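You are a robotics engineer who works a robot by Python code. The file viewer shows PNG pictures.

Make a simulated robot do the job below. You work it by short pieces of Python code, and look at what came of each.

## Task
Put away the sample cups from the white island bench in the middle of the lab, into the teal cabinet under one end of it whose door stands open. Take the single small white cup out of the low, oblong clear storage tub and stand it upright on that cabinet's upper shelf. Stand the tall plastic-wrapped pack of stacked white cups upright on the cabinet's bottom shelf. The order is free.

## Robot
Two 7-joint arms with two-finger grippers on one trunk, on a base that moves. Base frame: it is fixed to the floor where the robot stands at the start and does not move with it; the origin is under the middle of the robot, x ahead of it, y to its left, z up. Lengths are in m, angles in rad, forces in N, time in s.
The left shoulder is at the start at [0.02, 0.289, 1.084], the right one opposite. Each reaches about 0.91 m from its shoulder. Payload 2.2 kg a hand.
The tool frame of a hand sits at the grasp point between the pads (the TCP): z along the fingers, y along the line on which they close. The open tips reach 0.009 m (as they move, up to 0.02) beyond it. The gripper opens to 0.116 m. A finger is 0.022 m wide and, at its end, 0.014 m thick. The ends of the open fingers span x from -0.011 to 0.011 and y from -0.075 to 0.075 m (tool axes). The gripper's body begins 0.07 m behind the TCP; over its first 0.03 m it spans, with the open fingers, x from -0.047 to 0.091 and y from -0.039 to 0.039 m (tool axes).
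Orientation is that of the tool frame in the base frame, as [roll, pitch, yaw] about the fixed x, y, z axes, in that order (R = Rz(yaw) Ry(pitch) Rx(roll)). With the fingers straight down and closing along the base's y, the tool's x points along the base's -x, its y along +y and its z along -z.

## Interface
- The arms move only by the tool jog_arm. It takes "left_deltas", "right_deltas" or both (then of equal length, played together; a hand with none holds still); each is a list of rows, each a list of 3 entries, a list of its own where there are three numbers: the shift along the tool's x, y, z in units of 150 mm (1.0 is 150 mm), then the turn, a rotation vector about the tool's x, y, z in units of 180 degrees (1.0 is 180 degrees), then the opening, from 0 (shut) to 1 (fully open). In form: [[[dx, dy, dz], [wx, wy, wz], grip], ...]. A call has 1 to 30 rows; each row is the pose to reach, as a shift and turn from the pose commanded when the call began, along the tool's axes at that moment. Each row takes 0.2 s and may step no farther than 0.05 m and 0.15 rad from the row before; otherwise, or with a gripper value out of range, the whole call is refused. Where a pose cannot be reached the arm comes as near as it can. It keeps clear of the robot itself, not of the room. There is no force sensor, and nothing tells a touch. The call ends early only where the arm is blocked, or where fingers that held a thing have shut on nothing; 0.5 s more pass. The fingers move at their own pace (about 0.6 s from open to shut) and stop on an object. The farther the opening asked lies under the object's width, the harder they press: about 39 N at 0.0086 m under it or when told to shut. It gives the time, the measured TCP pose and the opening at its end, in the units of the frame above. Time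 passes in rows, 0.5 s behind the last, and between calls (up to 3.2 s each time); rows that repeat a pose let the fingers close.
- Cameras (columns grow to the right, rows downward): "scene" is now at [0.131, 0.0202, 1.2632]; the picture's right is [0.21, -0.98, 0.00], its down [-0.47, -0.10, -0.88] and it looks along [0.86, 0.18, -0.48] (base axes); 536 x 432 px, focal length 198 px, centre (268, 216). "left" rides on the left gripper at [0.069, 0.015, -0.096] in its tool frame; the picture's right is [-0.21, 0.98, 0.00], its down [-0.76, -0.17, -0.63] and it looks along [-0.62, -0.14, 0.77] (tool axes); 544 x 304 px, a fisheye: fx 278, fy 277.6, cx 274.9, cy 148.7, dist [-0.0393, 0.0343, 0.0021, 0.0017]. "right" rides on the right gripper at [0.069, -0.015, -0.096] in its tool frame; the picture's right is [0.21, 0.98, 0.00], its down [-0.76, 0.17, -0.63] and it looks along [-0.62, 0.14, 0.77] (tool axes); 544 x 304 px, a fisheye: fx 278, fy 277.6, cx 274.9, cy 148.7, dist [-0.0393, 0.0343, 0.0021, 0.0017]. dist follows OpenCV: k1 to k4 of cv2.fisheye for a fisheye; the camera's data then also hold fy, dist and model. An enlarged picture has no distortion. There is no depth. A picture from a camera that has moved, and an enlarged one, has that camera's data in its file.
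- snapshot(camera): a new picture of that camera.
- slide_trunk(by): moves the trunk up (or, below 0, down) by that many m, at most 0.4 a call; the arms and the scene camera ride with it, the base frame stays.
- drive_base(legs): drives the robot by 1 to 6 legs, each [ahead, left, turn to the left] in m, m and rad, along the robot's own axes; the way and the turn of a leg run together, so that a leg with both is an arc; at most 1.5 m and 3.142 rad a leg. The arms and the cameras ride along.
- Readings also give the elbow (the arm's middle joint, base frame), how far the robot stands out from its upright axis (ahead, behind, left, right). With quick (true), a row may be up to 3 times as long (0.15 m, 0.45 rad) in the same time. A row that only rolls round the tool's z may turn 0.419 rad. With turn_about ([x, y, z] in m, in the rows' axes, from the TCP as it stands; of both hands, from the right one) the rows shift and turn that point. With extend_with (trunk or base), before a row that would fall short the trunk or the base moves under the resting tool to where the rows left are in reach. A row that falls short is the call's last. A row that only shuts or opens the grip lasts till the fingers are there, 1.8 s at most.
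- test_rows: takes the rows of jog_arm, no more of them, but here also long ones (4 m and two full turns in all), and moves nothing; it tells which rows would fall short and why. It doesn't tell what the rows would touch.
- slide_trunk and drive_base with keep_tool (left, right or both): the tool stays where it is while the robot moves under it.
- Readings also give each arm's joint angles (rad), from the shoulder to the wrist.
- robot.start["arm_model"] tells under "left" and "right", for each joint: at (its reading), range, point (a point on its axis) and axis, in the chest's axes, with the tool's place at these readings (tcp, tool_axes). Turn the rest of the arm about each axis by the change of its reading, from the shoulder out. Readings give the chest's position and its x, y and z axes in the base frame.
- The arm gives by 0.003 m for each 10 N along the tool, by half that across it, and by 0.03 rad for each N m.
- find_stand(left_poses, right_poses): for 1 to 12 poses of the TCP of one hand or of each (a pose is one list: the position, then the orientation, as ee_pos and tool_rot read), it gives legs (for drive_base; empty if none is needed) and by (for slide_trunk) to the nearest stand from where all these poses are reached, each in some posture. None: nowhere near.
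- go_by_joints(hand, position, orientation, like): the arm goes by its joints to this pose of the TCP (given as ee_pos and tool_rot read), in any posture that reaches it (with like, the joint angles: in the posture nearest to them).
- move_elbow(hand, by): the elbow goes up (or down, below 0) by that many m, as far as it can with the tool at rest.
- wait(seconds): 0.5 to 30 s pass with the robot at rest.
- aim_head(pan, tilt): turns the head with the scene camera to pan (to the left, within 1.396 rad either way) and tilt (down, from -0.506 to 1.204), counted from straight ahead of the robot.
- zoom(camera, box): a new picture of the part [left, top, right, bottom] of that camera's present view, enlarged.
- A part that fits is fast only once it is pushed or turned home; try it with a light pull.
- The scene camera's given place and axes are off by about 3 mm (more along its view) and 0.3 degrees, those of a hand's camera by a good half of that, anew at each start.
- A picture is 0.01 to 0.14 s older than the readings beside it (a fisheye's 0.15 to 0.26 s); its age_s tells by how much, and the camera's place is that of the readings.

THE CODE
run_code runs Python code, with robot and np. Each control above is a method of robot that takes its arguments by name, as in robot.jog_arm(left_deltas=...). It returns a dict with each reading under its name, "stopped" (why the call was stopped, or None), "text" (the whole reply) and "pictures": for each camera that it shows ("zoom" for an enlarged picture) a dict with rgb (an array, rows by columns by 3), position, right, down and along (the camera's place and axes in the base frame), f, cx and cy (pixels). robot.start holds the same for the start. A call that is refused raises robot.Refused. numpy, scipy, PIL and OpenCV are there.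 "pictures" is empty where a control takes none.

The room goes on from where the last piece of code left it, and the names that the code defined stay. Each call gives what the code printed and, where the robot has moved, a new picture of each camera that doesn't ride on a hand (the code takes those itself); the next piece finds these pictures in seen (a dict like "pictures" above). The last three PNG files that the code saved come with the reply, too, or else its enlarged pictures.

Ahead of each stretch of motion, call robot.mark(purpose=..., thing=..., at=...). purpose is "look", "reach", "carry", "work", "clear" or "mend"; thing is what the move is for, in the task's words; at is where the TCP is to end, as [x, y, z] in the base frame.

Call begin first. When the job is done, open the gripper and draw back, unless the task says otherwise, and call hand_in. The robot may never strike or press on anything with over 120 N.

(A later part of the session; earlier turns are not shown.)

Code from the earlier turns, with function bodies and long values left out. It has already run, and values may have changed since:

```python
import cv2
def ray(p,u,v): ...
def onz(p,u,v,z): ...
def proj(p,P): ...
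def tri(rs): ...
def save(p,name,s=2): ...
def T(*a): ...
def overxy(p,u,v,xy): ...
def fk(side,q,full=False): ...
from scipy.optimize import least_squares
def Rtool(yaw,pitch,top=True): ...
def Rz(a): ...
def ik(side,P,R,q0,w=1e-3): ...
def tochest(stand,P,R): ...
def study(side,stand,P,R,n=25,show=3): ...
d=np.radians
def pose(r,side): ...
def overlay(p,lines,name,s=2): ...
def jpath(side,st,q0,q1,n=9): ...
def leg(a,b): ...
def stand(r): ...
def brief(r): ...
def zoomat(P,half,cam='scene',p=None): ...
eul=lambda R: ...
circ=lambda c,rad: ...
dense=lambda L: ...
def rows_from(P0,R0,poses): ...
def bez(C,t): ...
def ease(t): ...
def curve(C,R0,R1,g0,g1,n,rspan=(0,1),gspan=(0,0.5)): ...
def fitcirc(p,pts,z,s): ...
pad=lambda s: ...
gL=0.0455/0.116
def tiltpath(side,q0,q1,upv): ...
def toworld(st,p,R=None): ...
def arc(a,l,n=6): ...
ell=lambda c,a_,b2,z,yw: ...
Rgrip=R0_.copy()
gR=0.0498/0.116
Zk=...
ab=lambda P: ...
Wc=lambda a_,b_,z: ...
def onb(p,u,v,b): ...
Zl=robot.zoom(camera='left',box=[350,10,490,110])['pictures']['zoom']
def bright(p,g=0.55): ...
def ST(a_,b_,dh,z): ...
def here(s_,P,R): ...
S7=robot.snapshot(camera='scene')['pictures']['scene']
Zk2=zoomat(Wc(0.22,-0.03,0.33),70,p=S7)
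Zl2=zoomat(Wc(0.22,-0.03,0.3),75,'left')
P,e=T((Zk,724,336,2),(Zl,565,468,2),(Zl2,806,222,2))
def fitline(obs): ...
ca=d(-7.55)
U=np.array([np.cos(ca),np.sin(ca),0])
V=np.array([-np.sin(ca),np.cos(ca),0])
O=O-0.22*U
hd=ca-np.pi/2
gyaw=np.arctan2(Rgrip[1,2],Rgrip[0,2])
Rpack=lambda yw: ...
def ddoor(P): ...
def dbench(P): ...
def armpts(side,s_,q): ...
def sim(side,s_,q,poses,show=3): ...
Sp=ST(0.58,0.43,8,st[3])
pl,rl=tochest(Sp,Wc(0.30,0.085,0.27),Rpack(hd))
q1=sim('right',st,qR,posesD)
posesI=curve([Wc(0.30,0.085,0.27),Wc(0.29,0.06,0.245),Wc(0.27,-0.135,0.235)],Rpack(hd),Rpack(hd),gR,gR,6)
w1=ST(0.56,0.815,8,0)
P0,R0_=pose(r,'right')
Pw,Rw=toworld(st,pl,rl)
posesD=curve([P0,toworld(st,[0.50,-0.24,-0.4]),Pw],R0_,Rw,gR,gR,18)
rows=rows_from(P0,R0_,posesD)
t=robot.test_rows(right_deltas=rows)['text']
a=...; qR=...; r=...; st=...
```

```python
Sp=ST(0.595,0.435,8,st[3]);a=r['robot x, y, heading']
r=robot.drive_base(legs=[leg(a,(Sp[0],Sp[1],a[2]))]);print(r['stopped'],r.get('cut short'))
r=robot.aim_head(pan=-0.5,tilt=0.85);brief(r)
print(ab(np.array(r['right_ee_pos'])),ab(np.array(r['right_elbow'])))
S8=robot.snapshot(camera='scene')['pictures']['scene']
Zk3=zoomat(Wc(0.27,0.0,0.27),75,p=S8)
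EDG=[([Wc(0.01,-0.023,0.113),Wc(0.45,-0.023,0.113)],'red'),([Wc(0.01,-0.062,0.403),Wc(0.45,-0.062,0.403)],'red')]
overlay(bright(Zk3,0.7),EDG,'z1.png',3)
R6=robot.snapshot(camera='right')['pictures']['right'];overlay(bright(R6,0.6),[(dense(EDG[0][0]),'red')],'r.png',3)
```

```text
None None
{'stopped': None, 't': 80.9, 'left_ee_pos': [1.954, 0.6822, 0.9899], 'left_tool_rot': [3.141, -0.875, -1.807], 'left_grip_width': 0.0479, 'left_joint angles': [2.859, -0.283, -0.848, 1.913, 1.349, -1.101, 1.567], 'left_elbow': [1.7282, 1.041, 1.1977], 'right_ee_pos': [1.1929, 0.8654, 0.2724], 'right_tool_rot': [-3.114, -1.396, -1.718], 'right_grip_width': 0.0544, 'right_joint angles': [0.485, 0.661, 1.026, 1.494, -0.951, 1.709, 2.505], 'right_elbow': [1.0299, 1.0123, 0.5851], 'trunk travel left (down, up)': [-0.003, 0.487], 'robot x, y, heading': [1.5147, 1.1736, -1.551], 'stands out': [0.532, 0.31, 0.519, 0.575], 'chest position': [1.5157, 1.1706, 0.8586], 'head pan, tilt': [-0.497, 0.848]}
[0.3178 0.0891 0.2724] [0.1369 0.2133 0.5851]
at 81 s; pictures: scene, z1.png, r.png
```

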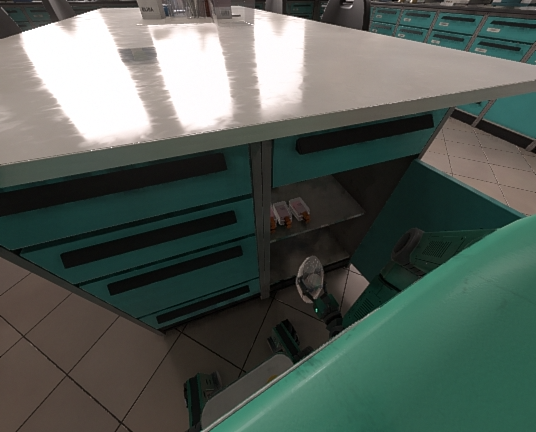

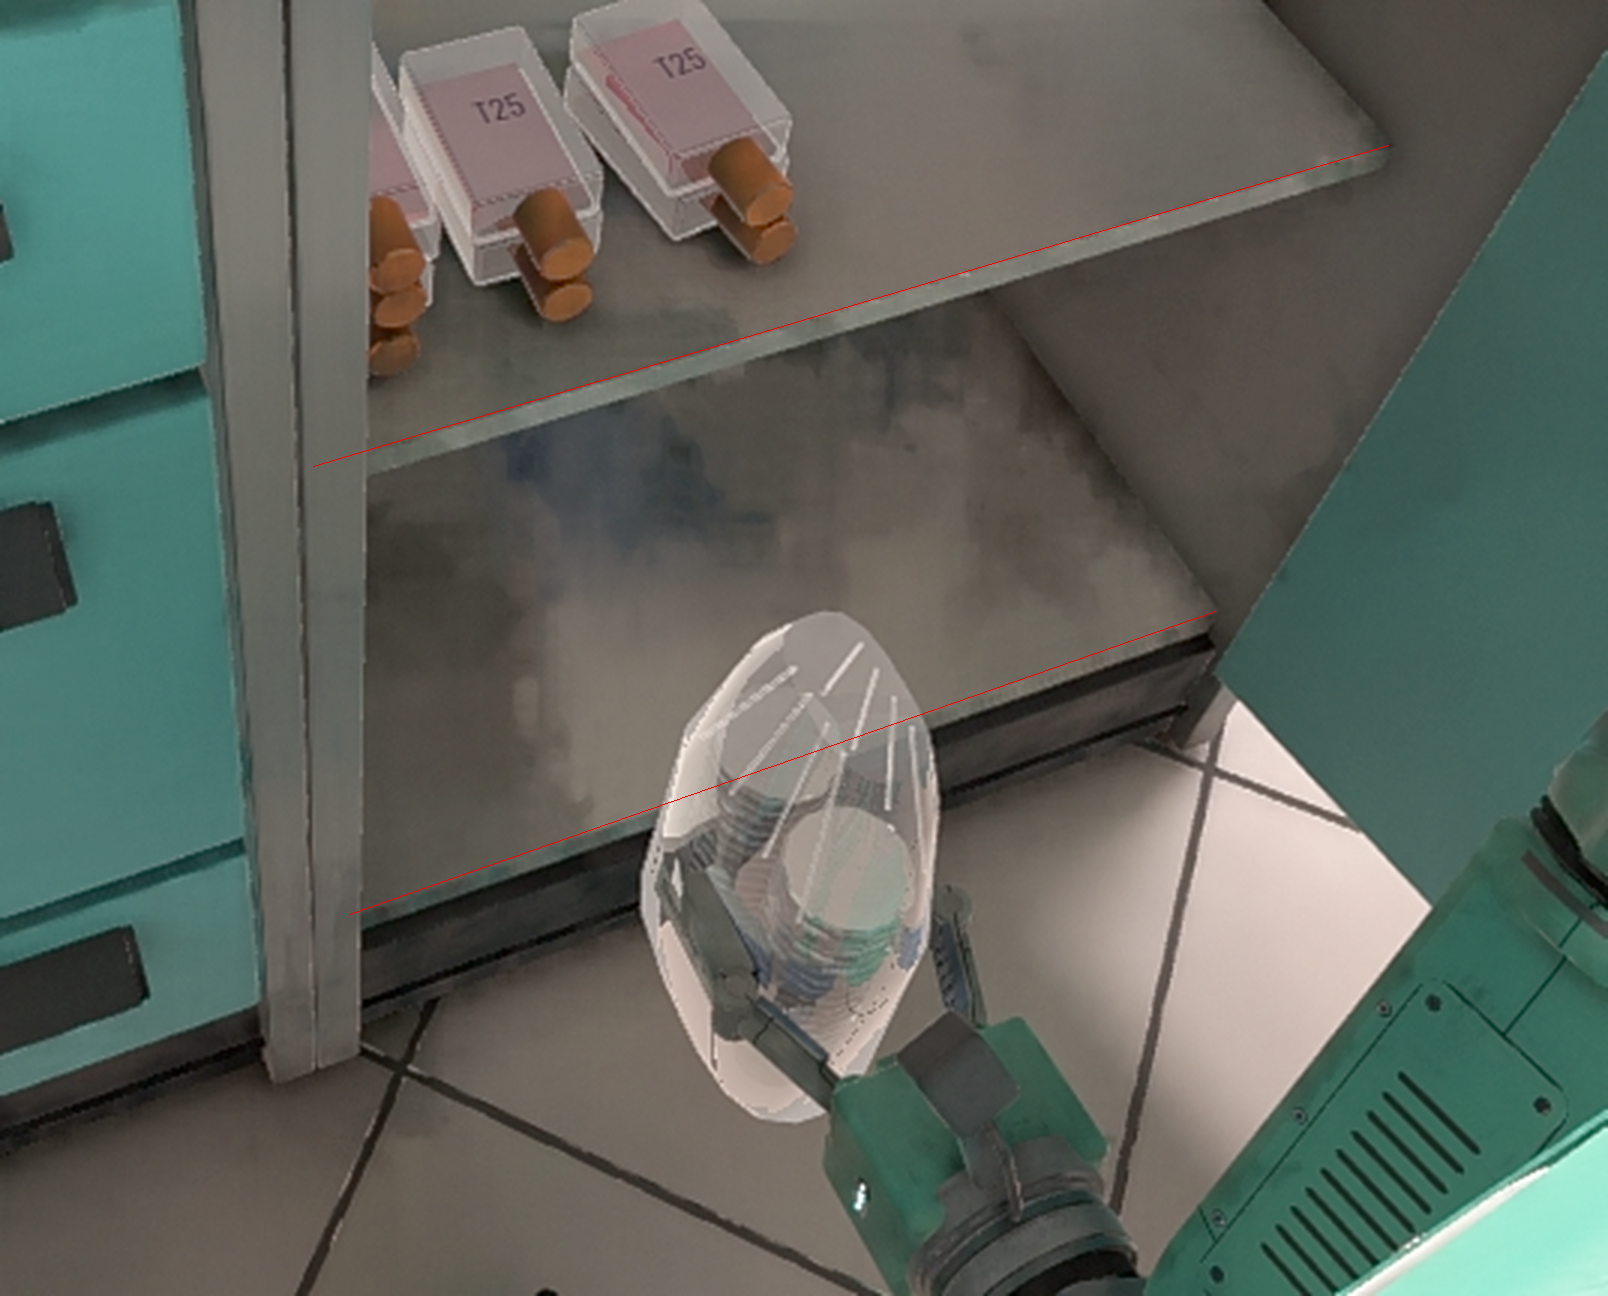

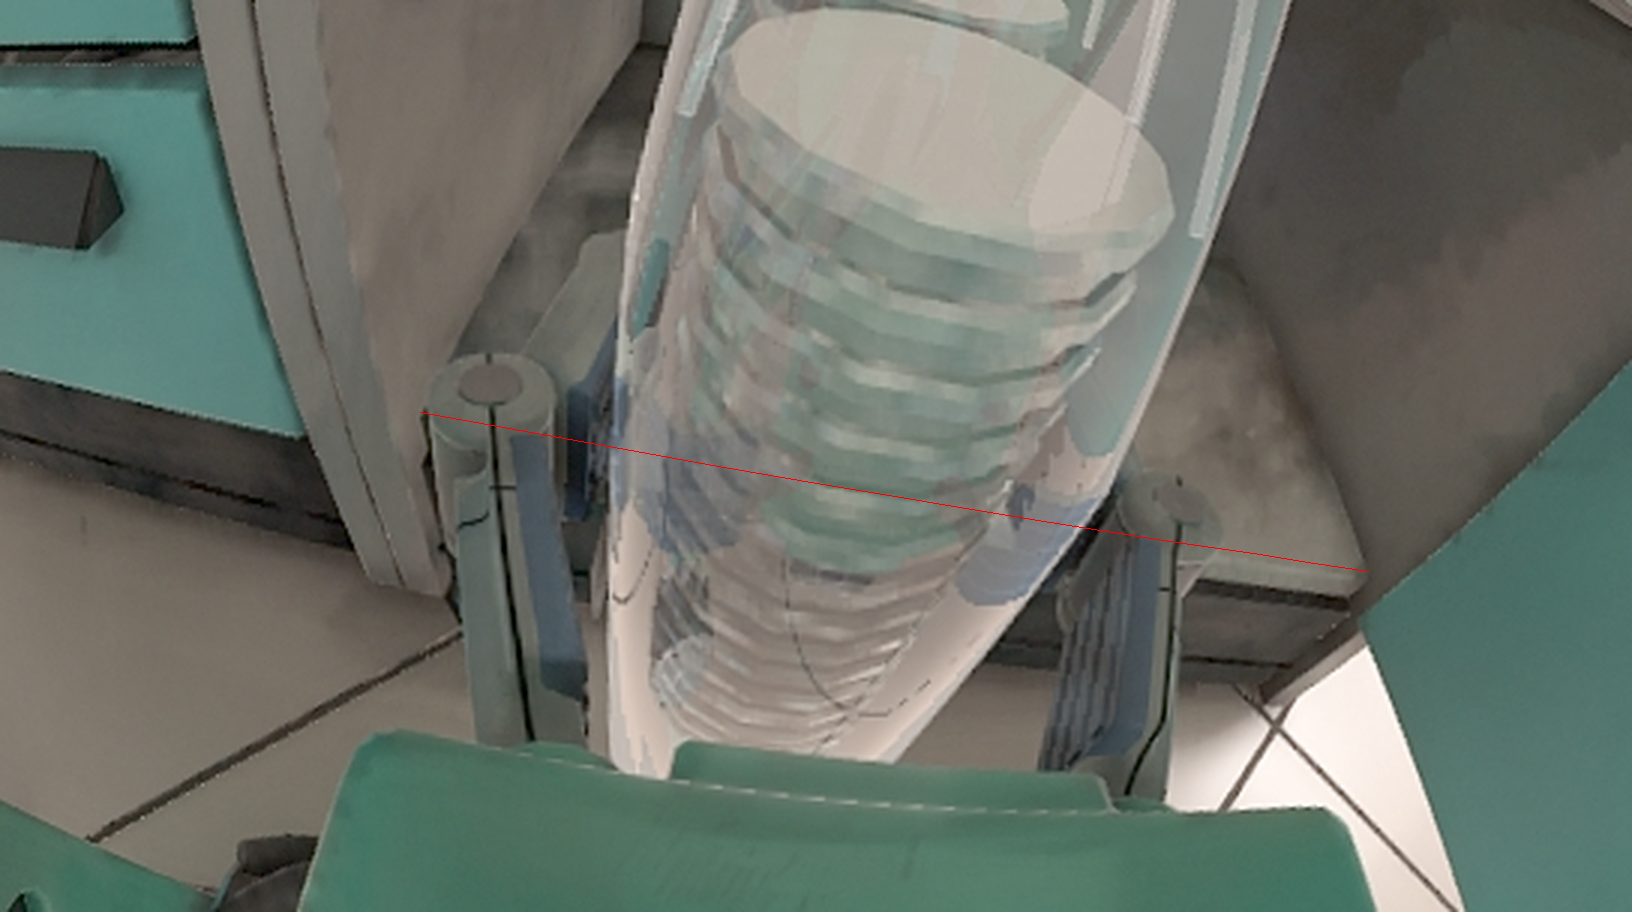

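```python
Zr=robot.zoom(camera='right',box=[385,160,485,250])['pictures']['zoom']
overlay(bright(Zr,0.6),[(dense(EDG[0][0]),'red'),(dense([Wc(0.01,-0.023,0.097),Wc(0.45,-0.023,0.097)]),'yellow')],'r.png',2)
P,e=T((Zk3,1209,766,3),(R6,1279,727,3),(Zk2,1248,1078,3));print('tile',ab(P),e)
print('bottom top',fitline([(Zk,308,655,2),(Zk,710,545,2),(Zk2,343,1105,3),(Zk2,1203,902,3),(Zl2,112,807,2),(Zl2,555,588,2),(R6,1225,556,3),(R6,1362,576,3),(Zk3,1212,615,3),(Zk3,362,914,3)]))
print('bottom under',fitline([(Zk,309,664,2),(Zk,710,554,2),(Zk2,346,1128,3),(Zk2,1202,924,3),(Zl2,105,820,2),(Zl2,555,599,2),(R6,1202,577,3),(R6,1350,598,3),(Zk3,1206,633,3),(Zk3,362,931,3)]))
st=stand(r);qR=np.array(r['right_joint angles']);P0,R0_=pose(r,'right')
TP=Wc(0.285,-0.135,0.237)
posesI=curve([P0,Wc(0.312,0.075,0.238),Wc(0.30,0.03,0.243),Wc(0.285,-0.12,0.246),TP],R0_,Rpack(hd),gR,gR,9)
print([np.round(ab(p[0]),3) for p in posesI])
sim('right',st,qR,posesI,4)
print(robot.test_rows(right_deltas=rows_from(P0,R0_,posesI+[(TP-[0,0,0.012],Rpack(hd),gR)]))['text'])
```

```text
tile [-0.0057  0.0108  0.001 ] [0.0023 0.002  0.0004]
bottom top (array([-0.0241,  0.1064]), np.float64(-7.513118569536944), array([ 0.0002,  0.001 ,  0.0002, -0.    , -0.0004, -0.0002, -0.0004,
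       -0.0003, -0.0001,  0.0002]))
bottom under (array([-0.0216,  0.0921]), np.float64(-7.614795079582442), array([-0.0004,  0.0001,  0.0003, -0.0005,  0.0004,  0.0008, -0.0002,
        0.0008, -0.001 , -0.0002]))
[array([0.316, 0.085, 0.265]), array([0.313, 0.074, 0.256]), array([0.309, 0.053, 0.249]), array([0.303, 0.019, 0.245]), array([ 0.296, -0.026,  0.243]), array([ 0.291, -0.072,  0.243]), array([ 0.287, -0.108,  0.241]), array([ 0.285, -0.129,  0.239]), array([ 0.285, -0.135,  0.237])]
0 [ 0.48  0.64  1.03  1.46 -0.94  1.69  2.52] 0.0 tcp [0.32 0.08 0.26] elb [0.14 0.22 0.58] door 0.15 bench 0.26
4 [ 0.58  0.6   1.07  1.21 -0.87  1.45  2.64] 0.0 tcp [ 0.3  -0.03  0.24] elb [0.16 0.19 0.59] door 0.16 bench 0.24
8 [ 0.65  0.5   1.1   0.88 -0.84  1.19  2.77] 0.0 tcp [ 0.29 -0.13  0.24] elb [0.2  0.16 0.59] door 0.2 bench 0.23
every row is in reach
at 81 s; pictures: scene, r.png
```

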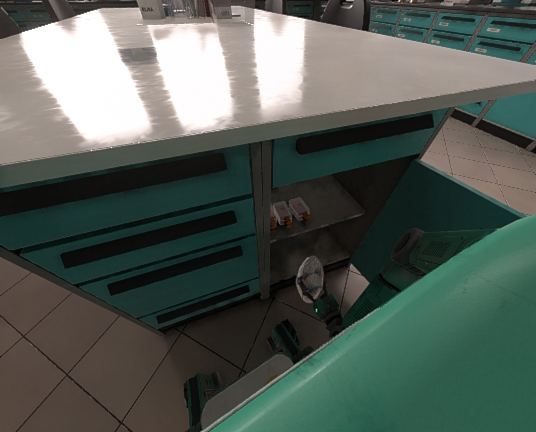

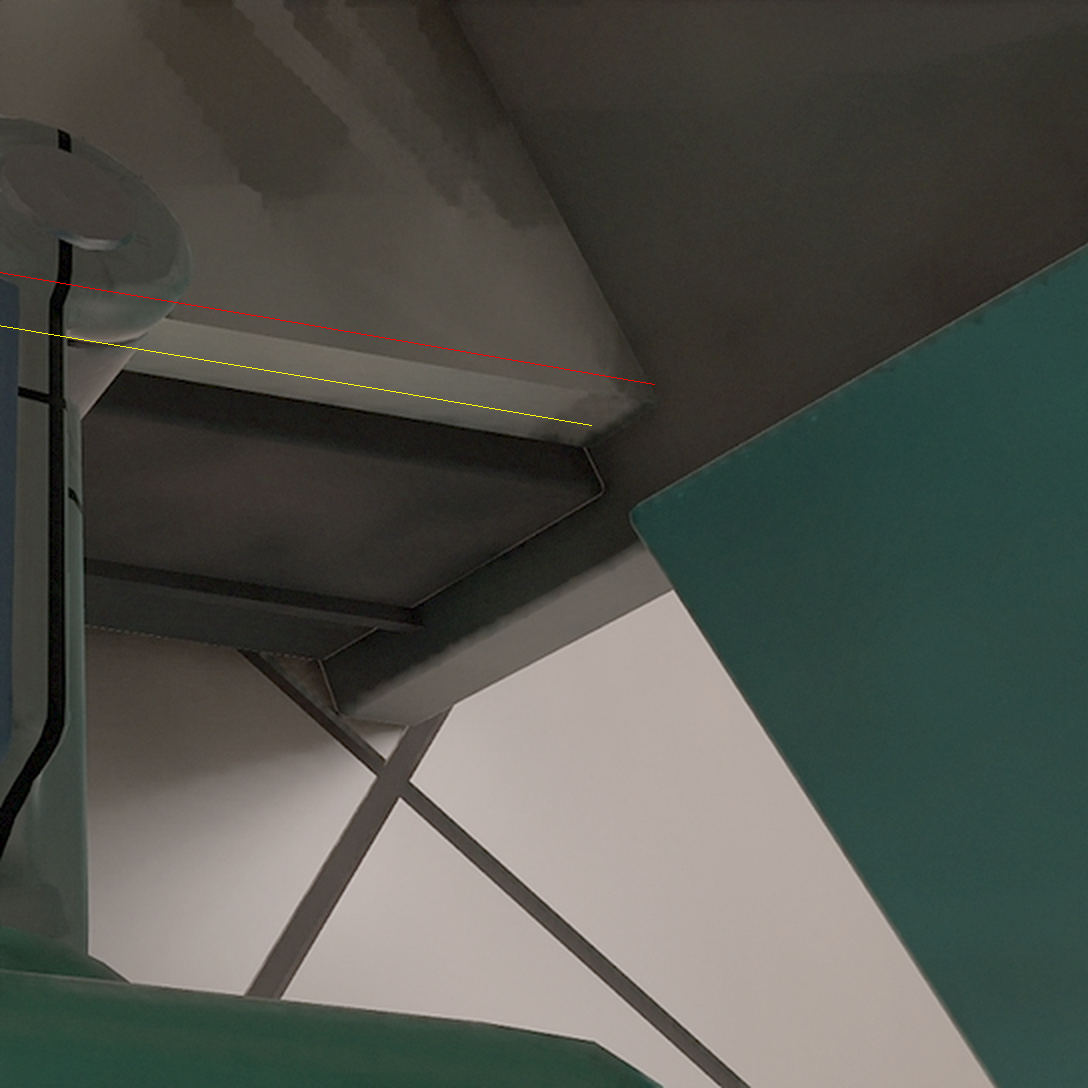

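```python
for views in (((Zk3,1209,766,3),(Zr,390,778,2),(Zl2,532,681,2)),((Zk3,1216,614,3),(Zr,655,401,2),(Zl2,562,585,2))):
    P,e=T(*views);print(ab(P),e)
    P,e=T(*views[:2]);print('  ',ab(P),e)
TP=Wc(0.285,-0.135,0.235)
posesI=curve([P0,Wc(0.312,0.075,0.238),Wc(0.30,0.03,0.242),Wc(0.285,-0.125,0.246),TP],R0_,Rpack(hd),gR,gR,10)
robot.mark(purpose='carry',thing='pack of stacked white cups',at=Wc(0.285,-0.135,0.228).tolist())
r=robot.jog_arm(right_deltas=rows_from(P0,R0_,posesI));brief(r);print(ab(np.array(r['right_ee_pos'])))
R7=robot.snapshot(camera='right')['pictures']['right'];save(bright(R7,0.6),'r.png',3)
Zk4=zoomat(Wc(0.27,-0.1,0.22),50);save(bright(Zk4,0.7),'z1.png',2)
```

```text
[-0.0076  0.0086 -0.0048] [0.0016 0.0016 0.0015]
   [-0.0085  0.0083 -0.0046] [0.0014 0.0014]
[ 0.0097 -0.0227  0.109 ] [0.0013 0.0023 0.0034]
   [ 0.0083 -0.0222  0.1099] [0.0008 0.0008]
{'stopped': None, 't': 83.4, 'left_ee_pos': [1.9539, 0.6821, 0.9899], 'left_tool_rot': [3.141, -0.875, -1.807], 'left_grip_width': 0.0479, 'left_joint angles': [2.861, -0.283, -0.85, 1.915, 1.349, -1.103, 1.566], 'left_elbow': [1.7282, 1.041, 1.1977], 'right_ee_pos': [1.1302, 0.6481, 0.2334], 'right_tool_rot': [-3.106, -1.4, -1.729], 'right_grip_width': 0.0544, 'right_joint angles': [0.651, 0.494, 1.093, 0.866, -0.848, 1.196, 2.791], 'right_elbow': [1.0856, 0.9546, 0.5854], "right joints allow a turn about the tool's z of": [0.175, -6.283], 'trunk travel left (down, up)': [-0.003, 0.487], 'robot x, y, heading': [1.5148, 1.1736, -1.551], 'stands out': [0.544, 0.31, 0.519, 0.514], 'chest position': [1.5151, 1.1707, 0.8588], 'head pan, tilt': [-0.497, 0.848]}
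[ 0.2842 -0.1346  0.2334]
at 83 s; pictures: scene, r.png, z1.png
```

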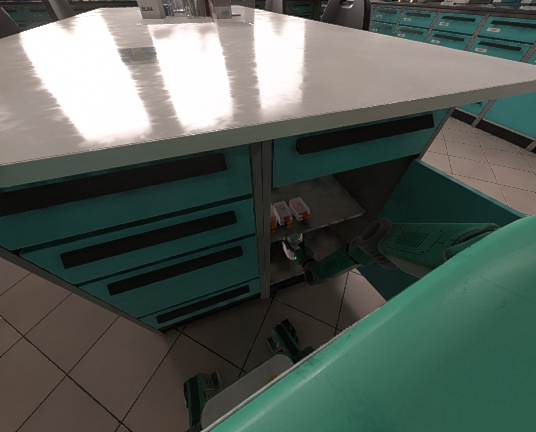

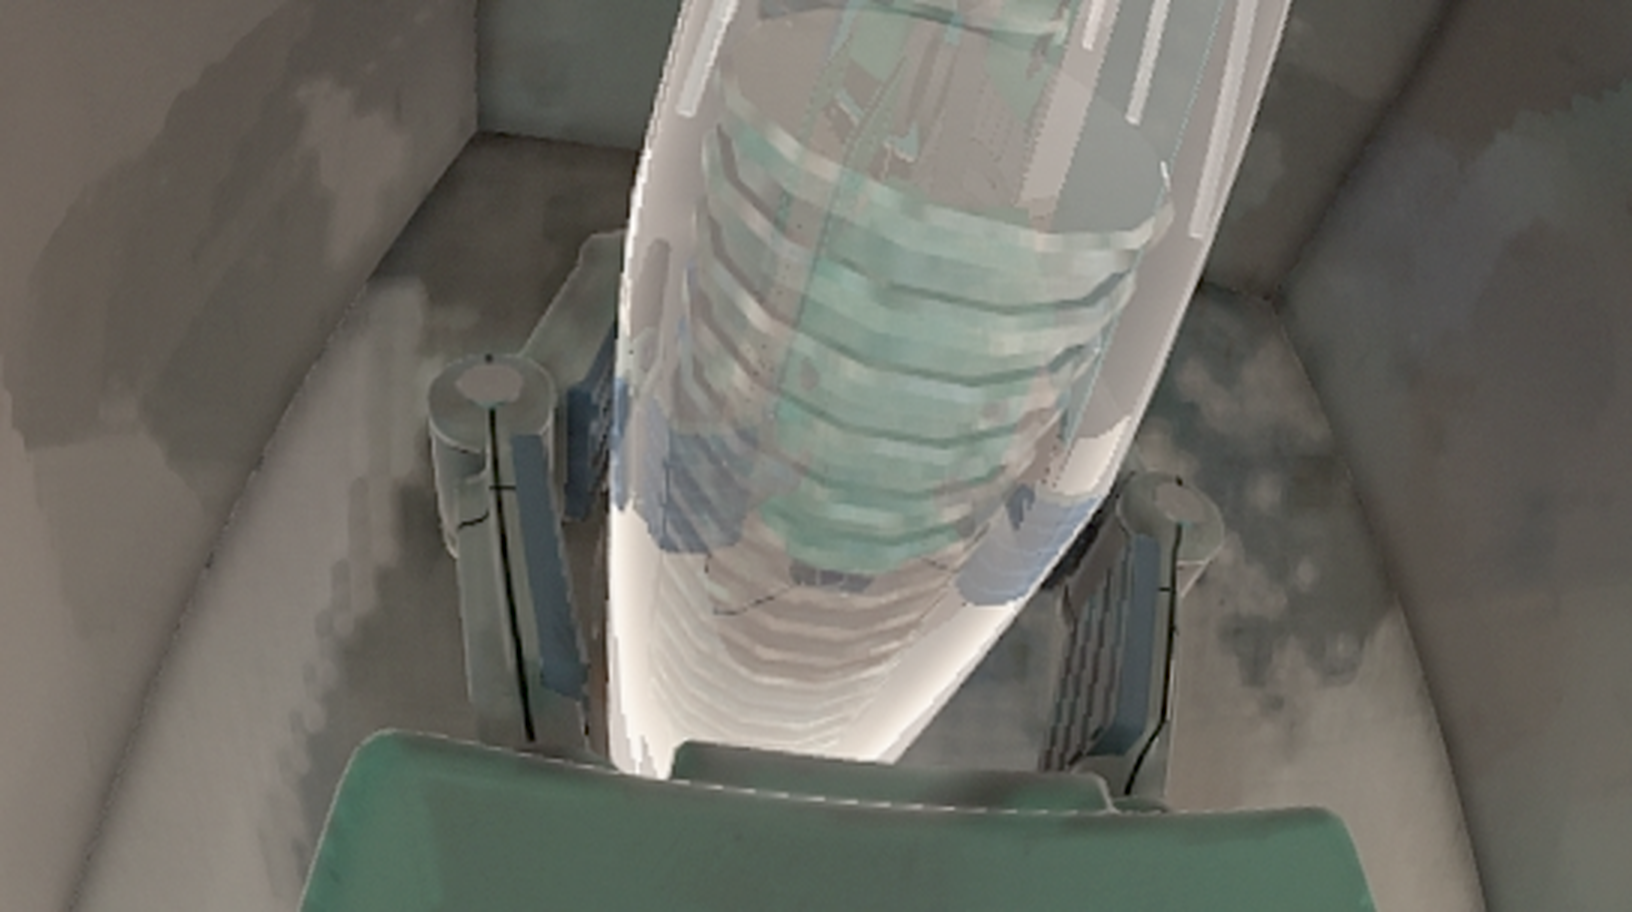

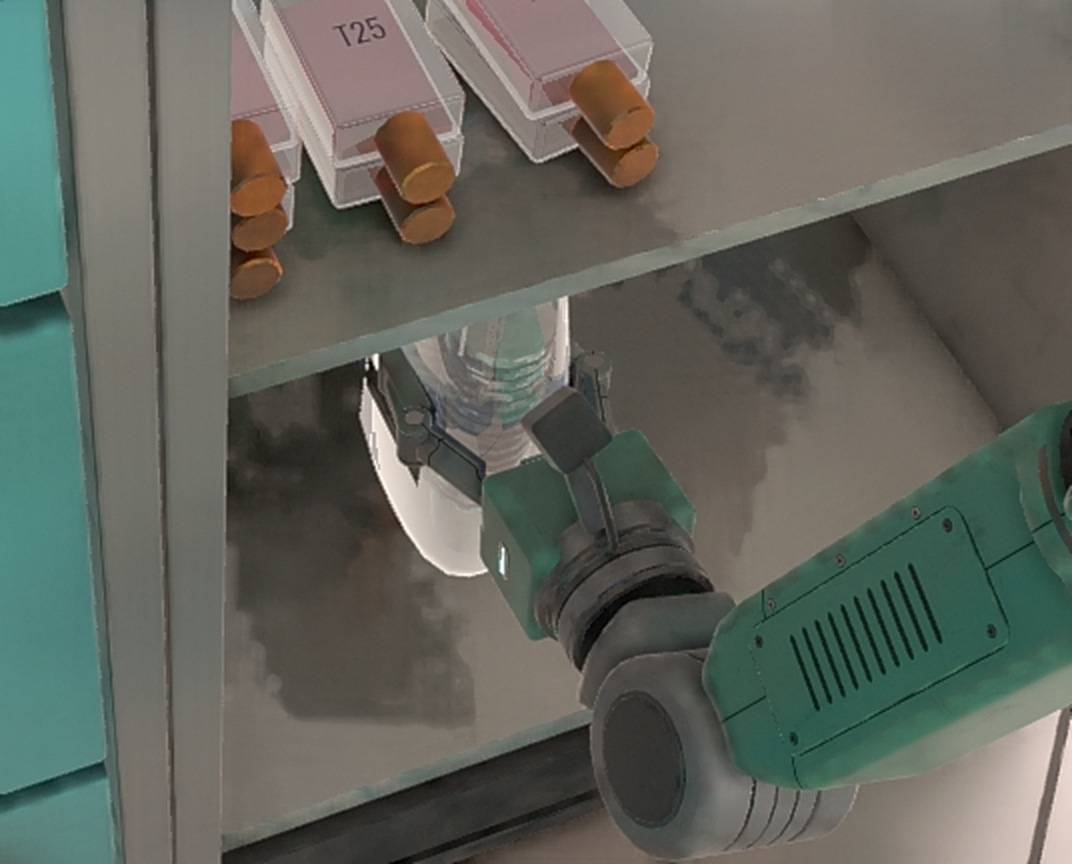

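```python
P,e=T((R6,640,45,3),(R7,477,132,3));print('back corner',ab(P),e)
P0,R0_=pose(r,'right')
E=P0.copy();E[2]=0.2250
r=robot.jog_arm(right_deltas=rows_from(P0,R0_,[((P0+E)/2,R0_,gR),(E,R0_,gR)]));brief(r);print(ab(np.array(r['right_ee_pos'])))
R8=robot.snapshot(camera='right')['pictures']['right'];save(bright(R8,0.6),'r.png',3)
Zk5=zoomat(Wc(0.27,-0.1,0.22),50);save(bright(Zk5,0.7),'z1.png',2)
```

```text
back corner [ 0.4492 -0.4122  0.1049] [0.0009 0.0009]
{'stopped': None, 't': 84.3, 'left_ee_pos': [1.9541, 0.6822, 0.9899], 'left_tool_rot': [3.141, -0.875, -1.807], 'left_grip_width': 0.0479, 'left_joint angles': [2.861, -0.283, -0.85, 1.915, 1.349, -1.103, 1.566], 'left_elbow': [1.7282, 1.041, 1.1977], 'right_ee_pos': [1.1302, 0.6464, 0.2264], 'right_tool_rot': [-3.117, -1.399, -1.731], 'right_grip_width': 0.0544, 'right_joint angles': [0.632, 0.463, 1.094, 0.803, -0.845, 1.183, 2.815], 'right_elbow': [1.0967, 0.9547, 0.5769], "right joints allow a turn about the tool's z of": [0.175, -6.283], 'trunk travel left (down, up)': [-0.003, 0.487], 'robot x, y, heading': [1.5148, 1.1736, -1.551], 'stands out': [0.545, 0.31, 0.519, 0.502], 'chest position': [1.5153, 1.1708, 0.8588], 'head pan, tilt': [-0.497, 0.848]}
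[ 0.2844 -0.1363  0.2264]
at 84 s; pictures: scene, r.png, z1.png
```

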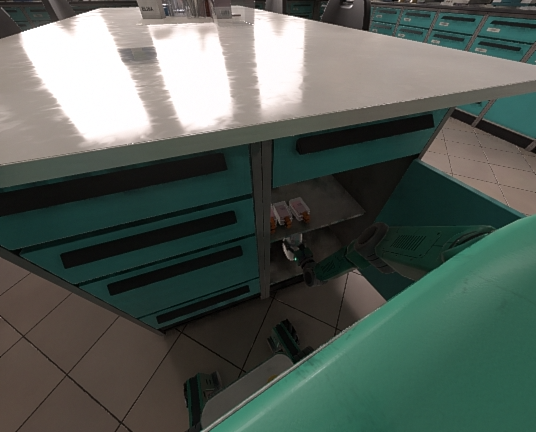

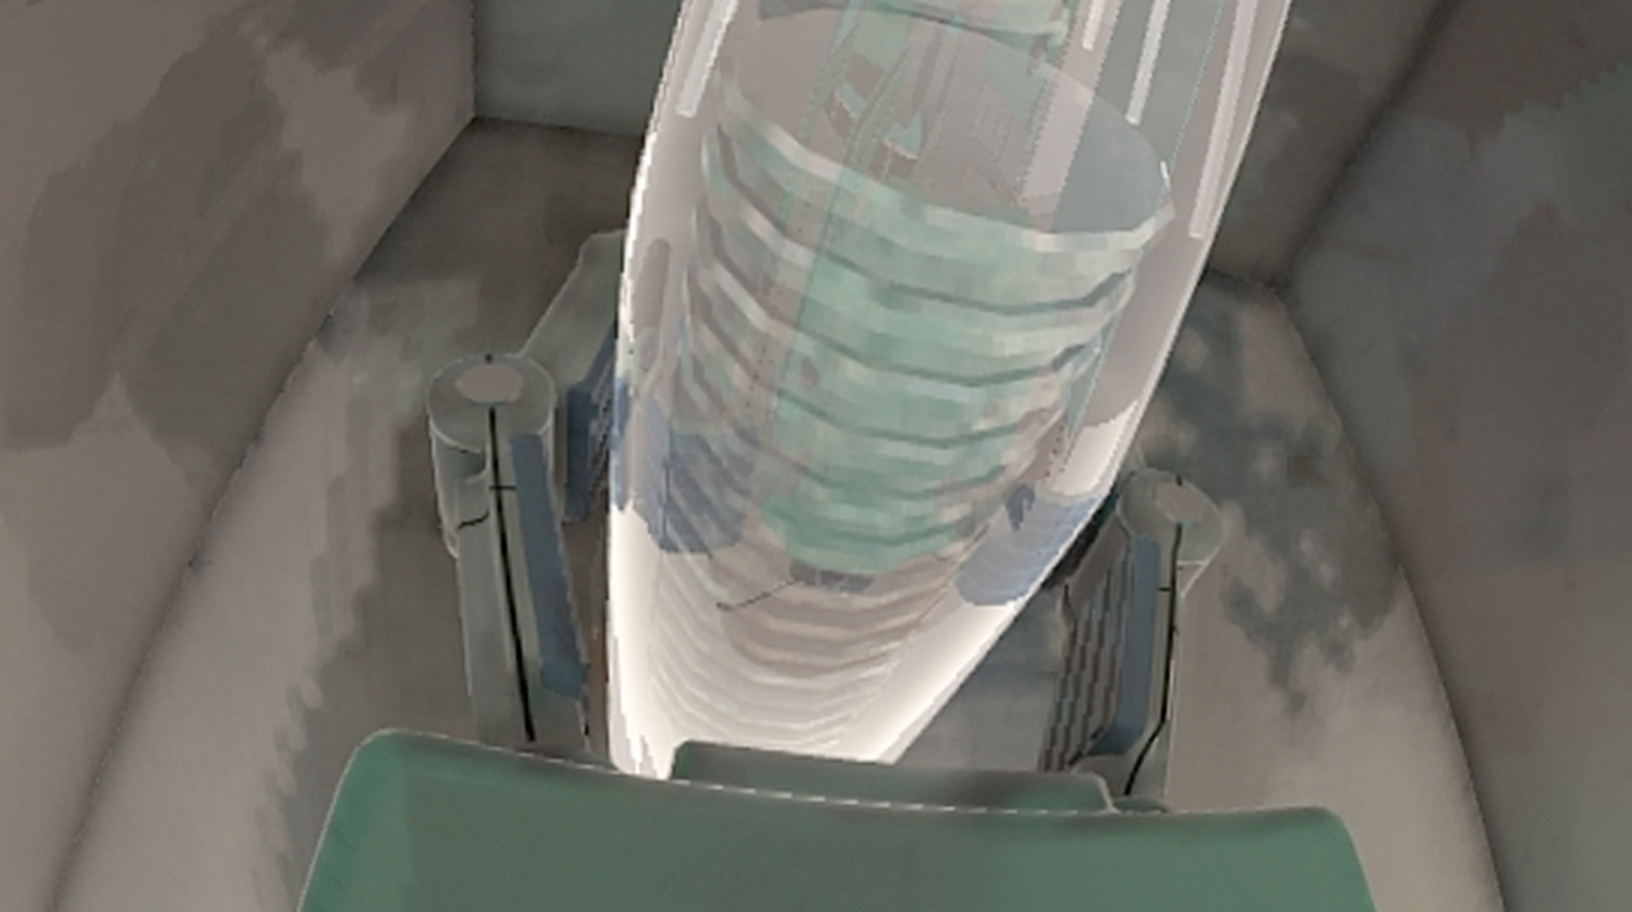

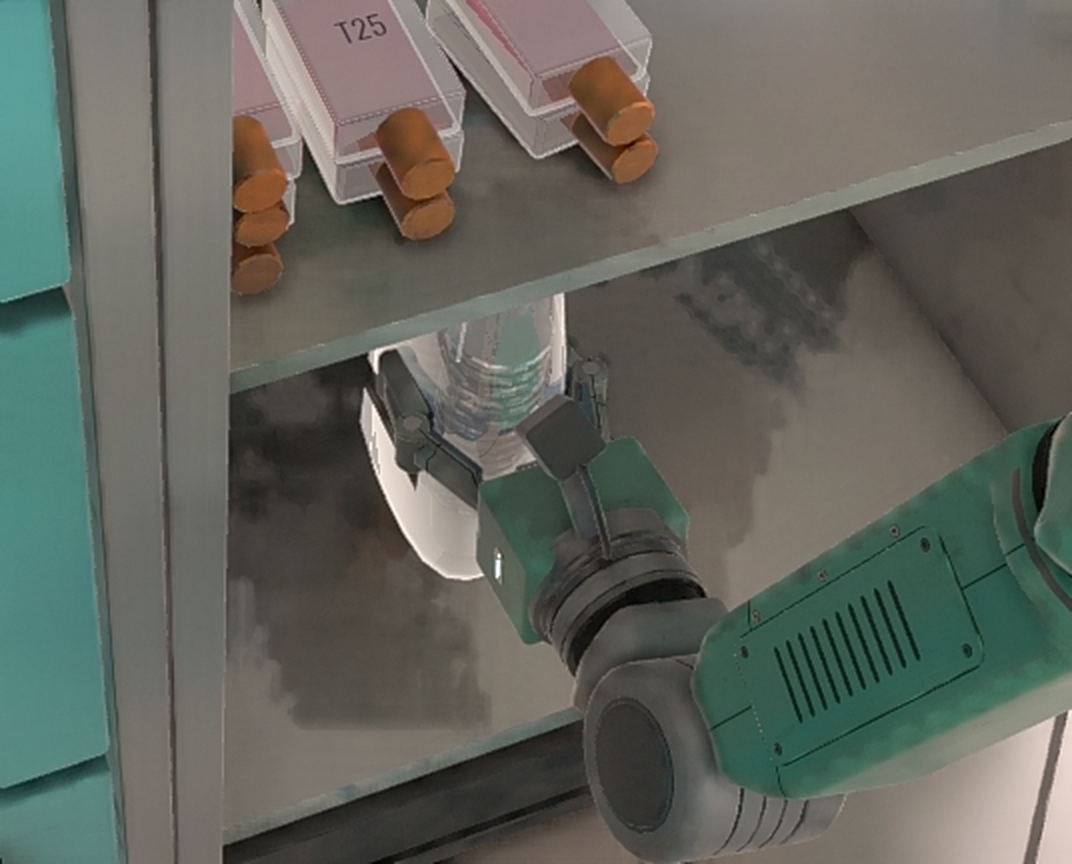

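```python
def shift(a_,b_,box):
    l,t,rr,bb=box;f=lambda p:cv2.cvtColor(p['rgb'],cv2.COLOR_RGB2GRAY)[t:bb,l:rr].astype(np.float32)
    w=cv2.createHanningWindow((rr-l,bb-t),cv2.CV_32F);return cv2.phaseCorrelate(f(a_),f(b_),w)
print(shift(R7,R8,(240,50,390,230)))
P0,R0_=pose(r,'right')
r=robot.jog_arm(right_deltas=rows_from(P0,R0_,[(P0-[0,0,0.0035],R0_,gR)]));brief(r);print(ab(np.array(r['right_ee_pos'])))
R9=robot.snapshot(camera='right')['pictures']['right'];save(bright(R9,0.6),'r.png',2)
print(shift(R8,R9,(240,50,390,230)),shift(R8,R9,(120,10,210,90)),shift(R7,R8,(120,10,210,90)))
```

```text
((0.02182458944417931, 0.008861525535735382), 0.9295095049540202)
{'stopped': None, 't': 84.8, 'left_ee_pos': [1.9548, 0.6829, 0.99], 'left_tool_rot': [3.139, -0.875, -1.807], 'left_grip_width': 0.0479, 'left_joint angles': [2.861, -0.283, -0.85, 1.915, 1.349, -1.101, 1.566], 'left_elbow': [1.7282, 1.041, 1.1977], 'right_ee_pos': [1.1298, 0.648, 0.2254], 'right_tool_rot': [-3.127, -1.4, -1.725], 'right_grip_width': 0.0544, 'right_joint angles': [0.628, 0.456, 1.094, 0.789, -0.845, 1.18, 2.819], 'right_elbow': [1.0964, 0.958, 0.5775], "right joints allow a turn about the tool's z of": [0.175, -6.283], 'trunk travel left (down, up)': [-0.003, 0.487], 'robot x, y, heading': [1.5148, 1.1736, -1.551], 'stands out': [0.545, 0.31, 0.52, 0.5], 'chest position': [1.5166, 1.171, 0.8594], 'head pan, tilt': [-0.497, 0.848]}
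[ 0.2838 -0.1347  0.2254]
((-0.030849698355879696, -0.028169432449629994), 0.9797634786676478) ((-0.5756907636115116, -0.10912639880068298), 1.0141302161746555) ((-1.1506618800442823, -4.890008224219557), 0.7923070240020752)
at 85 s; pictures: scene, r.png
```

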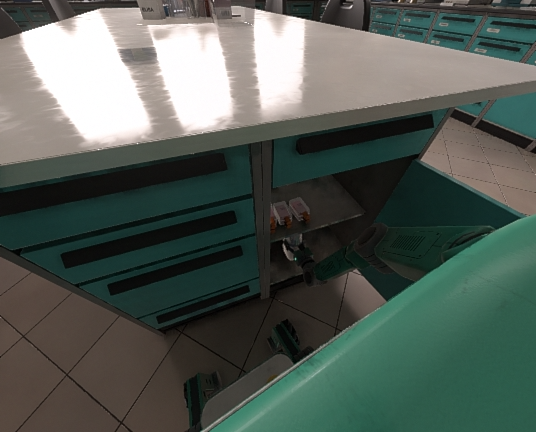

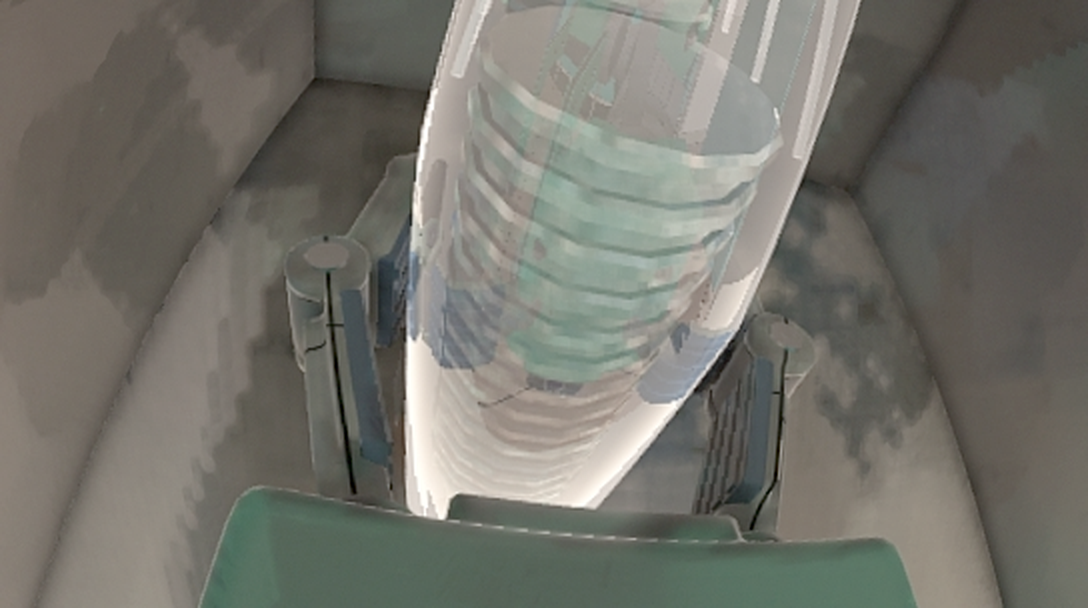

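```python
P0,R0_=pose(r,'right')
E=Wc(0.30,0.07,0.27)
poses=[(P0,R0_,0.62)]+curve([P0,P0+0.10*V+[0,0,0.006],P0+0.16*V+[0,0,0.01],E],R0_,R0_,0.9,0.9,9)
robot.mark(purpose='clear',thing='pack of stacked white cups',at=E.tolist())
poses[0]=(P0,R0_,0.9)
r=robot.jog_arm(right_deltas=rows_from(P0,R0_,poses));brief(r);print(ab(np.array(r['right_ee_pos'])),ab(np.array(r['right_elbow'])))
R10=robot.snapshot(camera='right')['pictures']['right'];save(bright(R10,0.6),'r.png',2)
st=stand(r);qR=np.array(r['right_joint angles']);qL=np.array(r['left_joint angles'])
a=r['robot x, y, heading'];w1=ST(0.60,0.76,3,st[3]);Sc=ST(0.29,0.77,-50,st[3])
for x,y in ((a,w1),(w1,Sc)):
    for s_ in arc(x,leg(x,y),6):
        s4=(*s_,st[3]);print(np.round(ab(np.array([s_[0],s_[1],0])),2),'Rdoor',round(min(map(ddoor,armpts('right',s4,qR))),2),'base',round(ddoor(np.array([s_[0],s_[1],0.1])),2),'Ltcp',np.round(ab(armpts('left',s4,qL)[-1]),2))
```

```text
{'stopped': None, 't': 87.9, 'left_ee_pos': [1.9539, 0.6822, 0.9899], 'left_tool_rot': [3.14, -0.874, -1.806], 'left_grip_width': 0.0479, 'left_joint angles': [2.859, -0.283, -0.848, 1.913, 1.351, -1.101, 1.566], 'left_elbow': [1.7282, 1.041, 1.1977], 'right_ee_pos': [1.1708, 0.849, 0.2677], 'right_tool_rot': [-3.12, -1.395, -1.73], 'right_grip_width': 0.1025, 'right_joint angles': [0.51, 0.679, 1.021, 1.464, -0.925, 1.676, 2.546], 'right_elbow': [1.0217, 1.0104, 0.5914], "right joints allow a turn about the tool's z of": [0.524, -6.283], 'trunk travel left (down, up)': [-0.003, 0.487], 'robot x, y, heading': [1.5148, 1.1736, -1.551], 'stands out': [0.532, 0.31, 0.519, 0.581], 'chest position': [1.5152, 1.1701, 0.8584], 'head pan, tilt': [-0.497, 0.848]}
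[0.298  0.0699 0.2677] [0.129  0.2103 0.5914]
[0.6  0.44 0.  ] Rdoor 0.14 base 0.64 Ltcp [1.09 0.01 0.99]
[0.59 0.5  0.  ] Rdoor 0.14 base 0.65 Ltcp [1.08 0.06 0.99]
[0.59 0.57 0.  ] Rdoor 0.15 base 0.66 Ltcp [1.07 0.12 0.99]
[0.59 0.63 0.  ] Rdoor 0.16 base 0.67 Ltcp [1.06 0.17 0.99]
[0.6 0.7 0. ] Rdoor 0.17 base 0.69 Ltcp [1.06 0.23 0.99]
[0.6  0.76 0.  ] Rdoor 0.21 base 0.72 Ltcp [1.05 0.28 0.99]
[0.6  0.76 0.  ] Rdoor 0.21 base 0.72 Ltcp [1.05 0.28 0.99]
[0.54 0.74 0.  ] Rdoor 0.2 base 0.66 Ltcp [0.9  0.19 0.99]
[0.48 0.73 0.  ] Rdoor 0.13 base 0.6 Ltcp [0.72 0.12 0.99]
[0.41 0.73 0.  ] Rdoor 0.17 base 0.54 Ltcp [0.54 0.09 0.99]
[0.35 0.74 0.  ] Rdoor 0.28 base 0.5 Ltcp [0.36 0.09 0.99]
[0.29 0.77 0.  ] Rdoor 0.4 base 0.47 Ltcp [0.18 0.12 0.99]
at 88 s; pictures: scene, r.png
```

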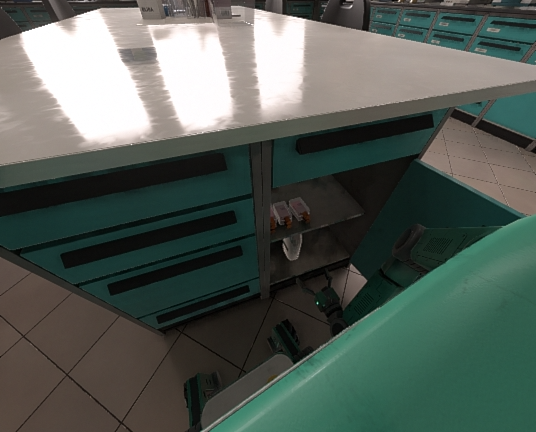

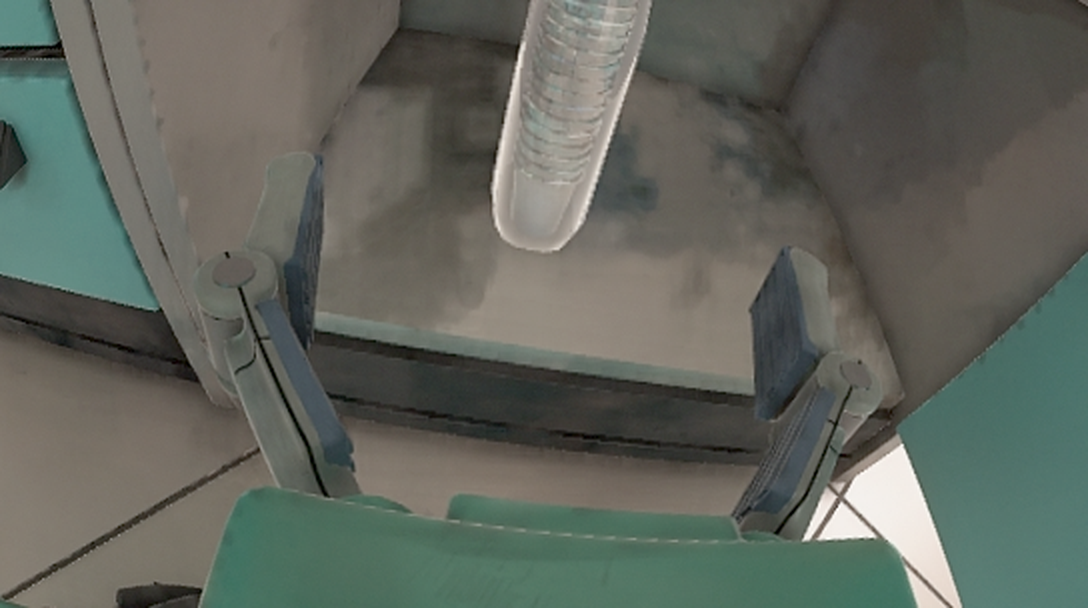

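```python
P0,R0_=pose(r,'left')
w1=ST(0.60,0.84,3,st[3])
for Sc in (ST(0.29,0.78,-48,st[3]),ST(0.30,0.76,-42,st[3])):
    print('min Rdoor',min(min(map(ddoor,armpts('right',(*s_,st[3]),qR))) for x,y in ((a,w1),(w1,Sc)) for s_ in arc(x,leg(x,y),20)),'base',ddoor(np.array([Sc[0],Sc[1],0.1])))
    Ps,Rs=toworld(Sc,*tochest(st,P0,R0_));print(ab(Ps))
    Rf=Rtool(hd-d(18),d(40))
    posesC=curve([Ps,Wc(0.18,0.24,0.9),Wc(0.17,0.22,0.5),Wc(0.16,0.1,0.49),Wc(0.13,-0.14,0.46)],Rs,Rf,gL,gL,24,rspan=(0,0.7))
    sim('left',Sc,qL,posesC,3)
    print(robot.test_rows(left_deltas=rows_from(P0,R0_,[(*toworld(st,*tochest(Sc,P,R)),g) for P,R,g in posesC]))['text'])
```

```text
min Rdoor 0.13841877267750755 base 0.4779549159502341
[0.2057 0.1264 0.9899]
0 [ 2.86 -0.3  -0.84  1.95  1.37 -1.08  1.56] 0.0 tcp [0.2  0.13 0.98] elb [0.32 0.54 1.19] door 0.34 bench 0.1
3 [ 2.88 -0.4  -0.76  2.15  1.53 -0.94  1.49] 0.0 tcp [0.2  0.17 0.93] elb [0.3  0.57 1.19] door 0.3 bench 0.09
6 [ 2.84 -0.4  -0.54  2.38  1.99 -0.72  1.18] 0.0 tcp [0.19 0.19 0.84] elb [0.29 0.56 1.18] door 0.23 bench 0.11
9 [ 2.5  -0.4  -0.4   2.42  2.71 -0.78  0.79] 0.0 tcp [0.18 0.19 0.71] elb [0.21 0.5  1.12] door 0.18 bench 0.19
12 [ 2.11 -0.4  -0.49  2.19  2.86 -0.79  0.93] 0.026 tcp [0.17 0.15 0.59] elb [0.15 0.44 1.01] door 0.17 bench 0.22
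15 [ 1.8  -0.4  -0.68  1.84  2.86 -0.59  1.23] 0.032 tcp [0.16 0.08 0.52] elb [0.13 0.42 0.91] door 0.15 bench 0.22
18 [ 1.49 -0.37 -0.97  1.5   2.86 -0.51  1.49] 0.0 tcp [ 0.15 -0.02  0.48] elb [0.14 0.4  0.81] door 0.12 bench 0.24
21 [ 1.46 -0.1  -0.88  1.09  2.65 -0.32  1.54] 0.0 tcp [ 0.13 -0.1   0.46] elb [0.19 0.32 0.8 ] door 0.14 bench 0.2
23 [ 1.45  0.08 -0.69  0.82  2.41 -0.16  1.58] 0.0 tcp [ 0.13 -0.14  0.46] elb [0.23 0.28 0.79] door 0.15 bench 0.18
left hand would fall short: row 11, 12, 13, 14, 15, 16, 17, 18, 19, 20, 21 (row 11: the arm would meet the robot's body; short by 0.026 m and 0.035 rad; another posture of the arm reaches the last pose; with extend_with the robot looks for a place from which the rows are in reach)
min Rdoor 0.13841877267750755 base 0.4716637831516919
[0.2845 0.1012 0.9899]
0 [ 2.86 -0.31 -0.83  1.95  1.38 -1.08  1.56] 0.0 tcp [0.28 0.11 0.98] elb [0.35 0.52 1.19] door 0.38 bench 0.09
3 [ 2.93 -0.4  -0.66  2.15  1.52 -0.88  1.53] 0.0 tcp [0.25 0.15 0.93] elb [0.34 0.56 1.19] door 0.33 bench 0.07
6 [ 2.9  -0.4  -0.37  2.35  2.04 -0.6   1.19] 0.0 tcp [0.21 0.18 0.84] elb [0.33 0.56 1.18] door 0.25 bench 0.1
9 [ 2.57 -0.4  -0.2   2.36  2.86 -0.65  0.67] 0.001 tcp [0.19 0.18 0.71] elb [0.26 0.49 1.13] door 0.19 bench 0.19
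12 [ 2.19 -0.4  -0.34  2.12  2.86 -0.66  0.85] 0.041 tcp [0.17 0.15 0.59] elb [0.2  0.42 1.03] door 0.17 bench 0.21
15 [ 1.89 -0.4  -0.51  1.76  2.86 -0.48  1.09] 0.046 tcp [0.16 0.08 0.52] elb [0.18 0.39 0.94] door 0.15 bench 0.2
18 [ 1.59 -0.4  -0.79  1.4   2.86 -0.38  1.32] 0.01 tcp [ 0.15 -0.02  0.48] elb [0.18 0.38 0.84] door 0.12 bench 0.22
21 [ 1.5  -0.16 -0.73  0.98  2.71 -0.18  1.34] 0.0 tcp [ 0.13 -0.1   0.46] elb [0.23 0.31 0.81] door 0.14 bench 0.19
23 [ 1.45  0.04 -0.46  0.67  2.54  0.    1.23] 0.0 tcp [ 0.13 -0.14  0.46] elb [0.28 0.27 0.79] door 0.15 bench 0.18
left hand would fall short: row 4, 5, 6, 7, 8, 10, 11, 12, 13, 14, 15, 16, 17, 18, 19, 20, 21, 22, 23, 24 (row 4: the arm would meet the robot's body; short by 0.006 m and 0.0 rad; another posture of the arm reaches the last pose; with extend_with the robot looks for a place from which the rows are in reach)
at 88 s; pictures: scene
```

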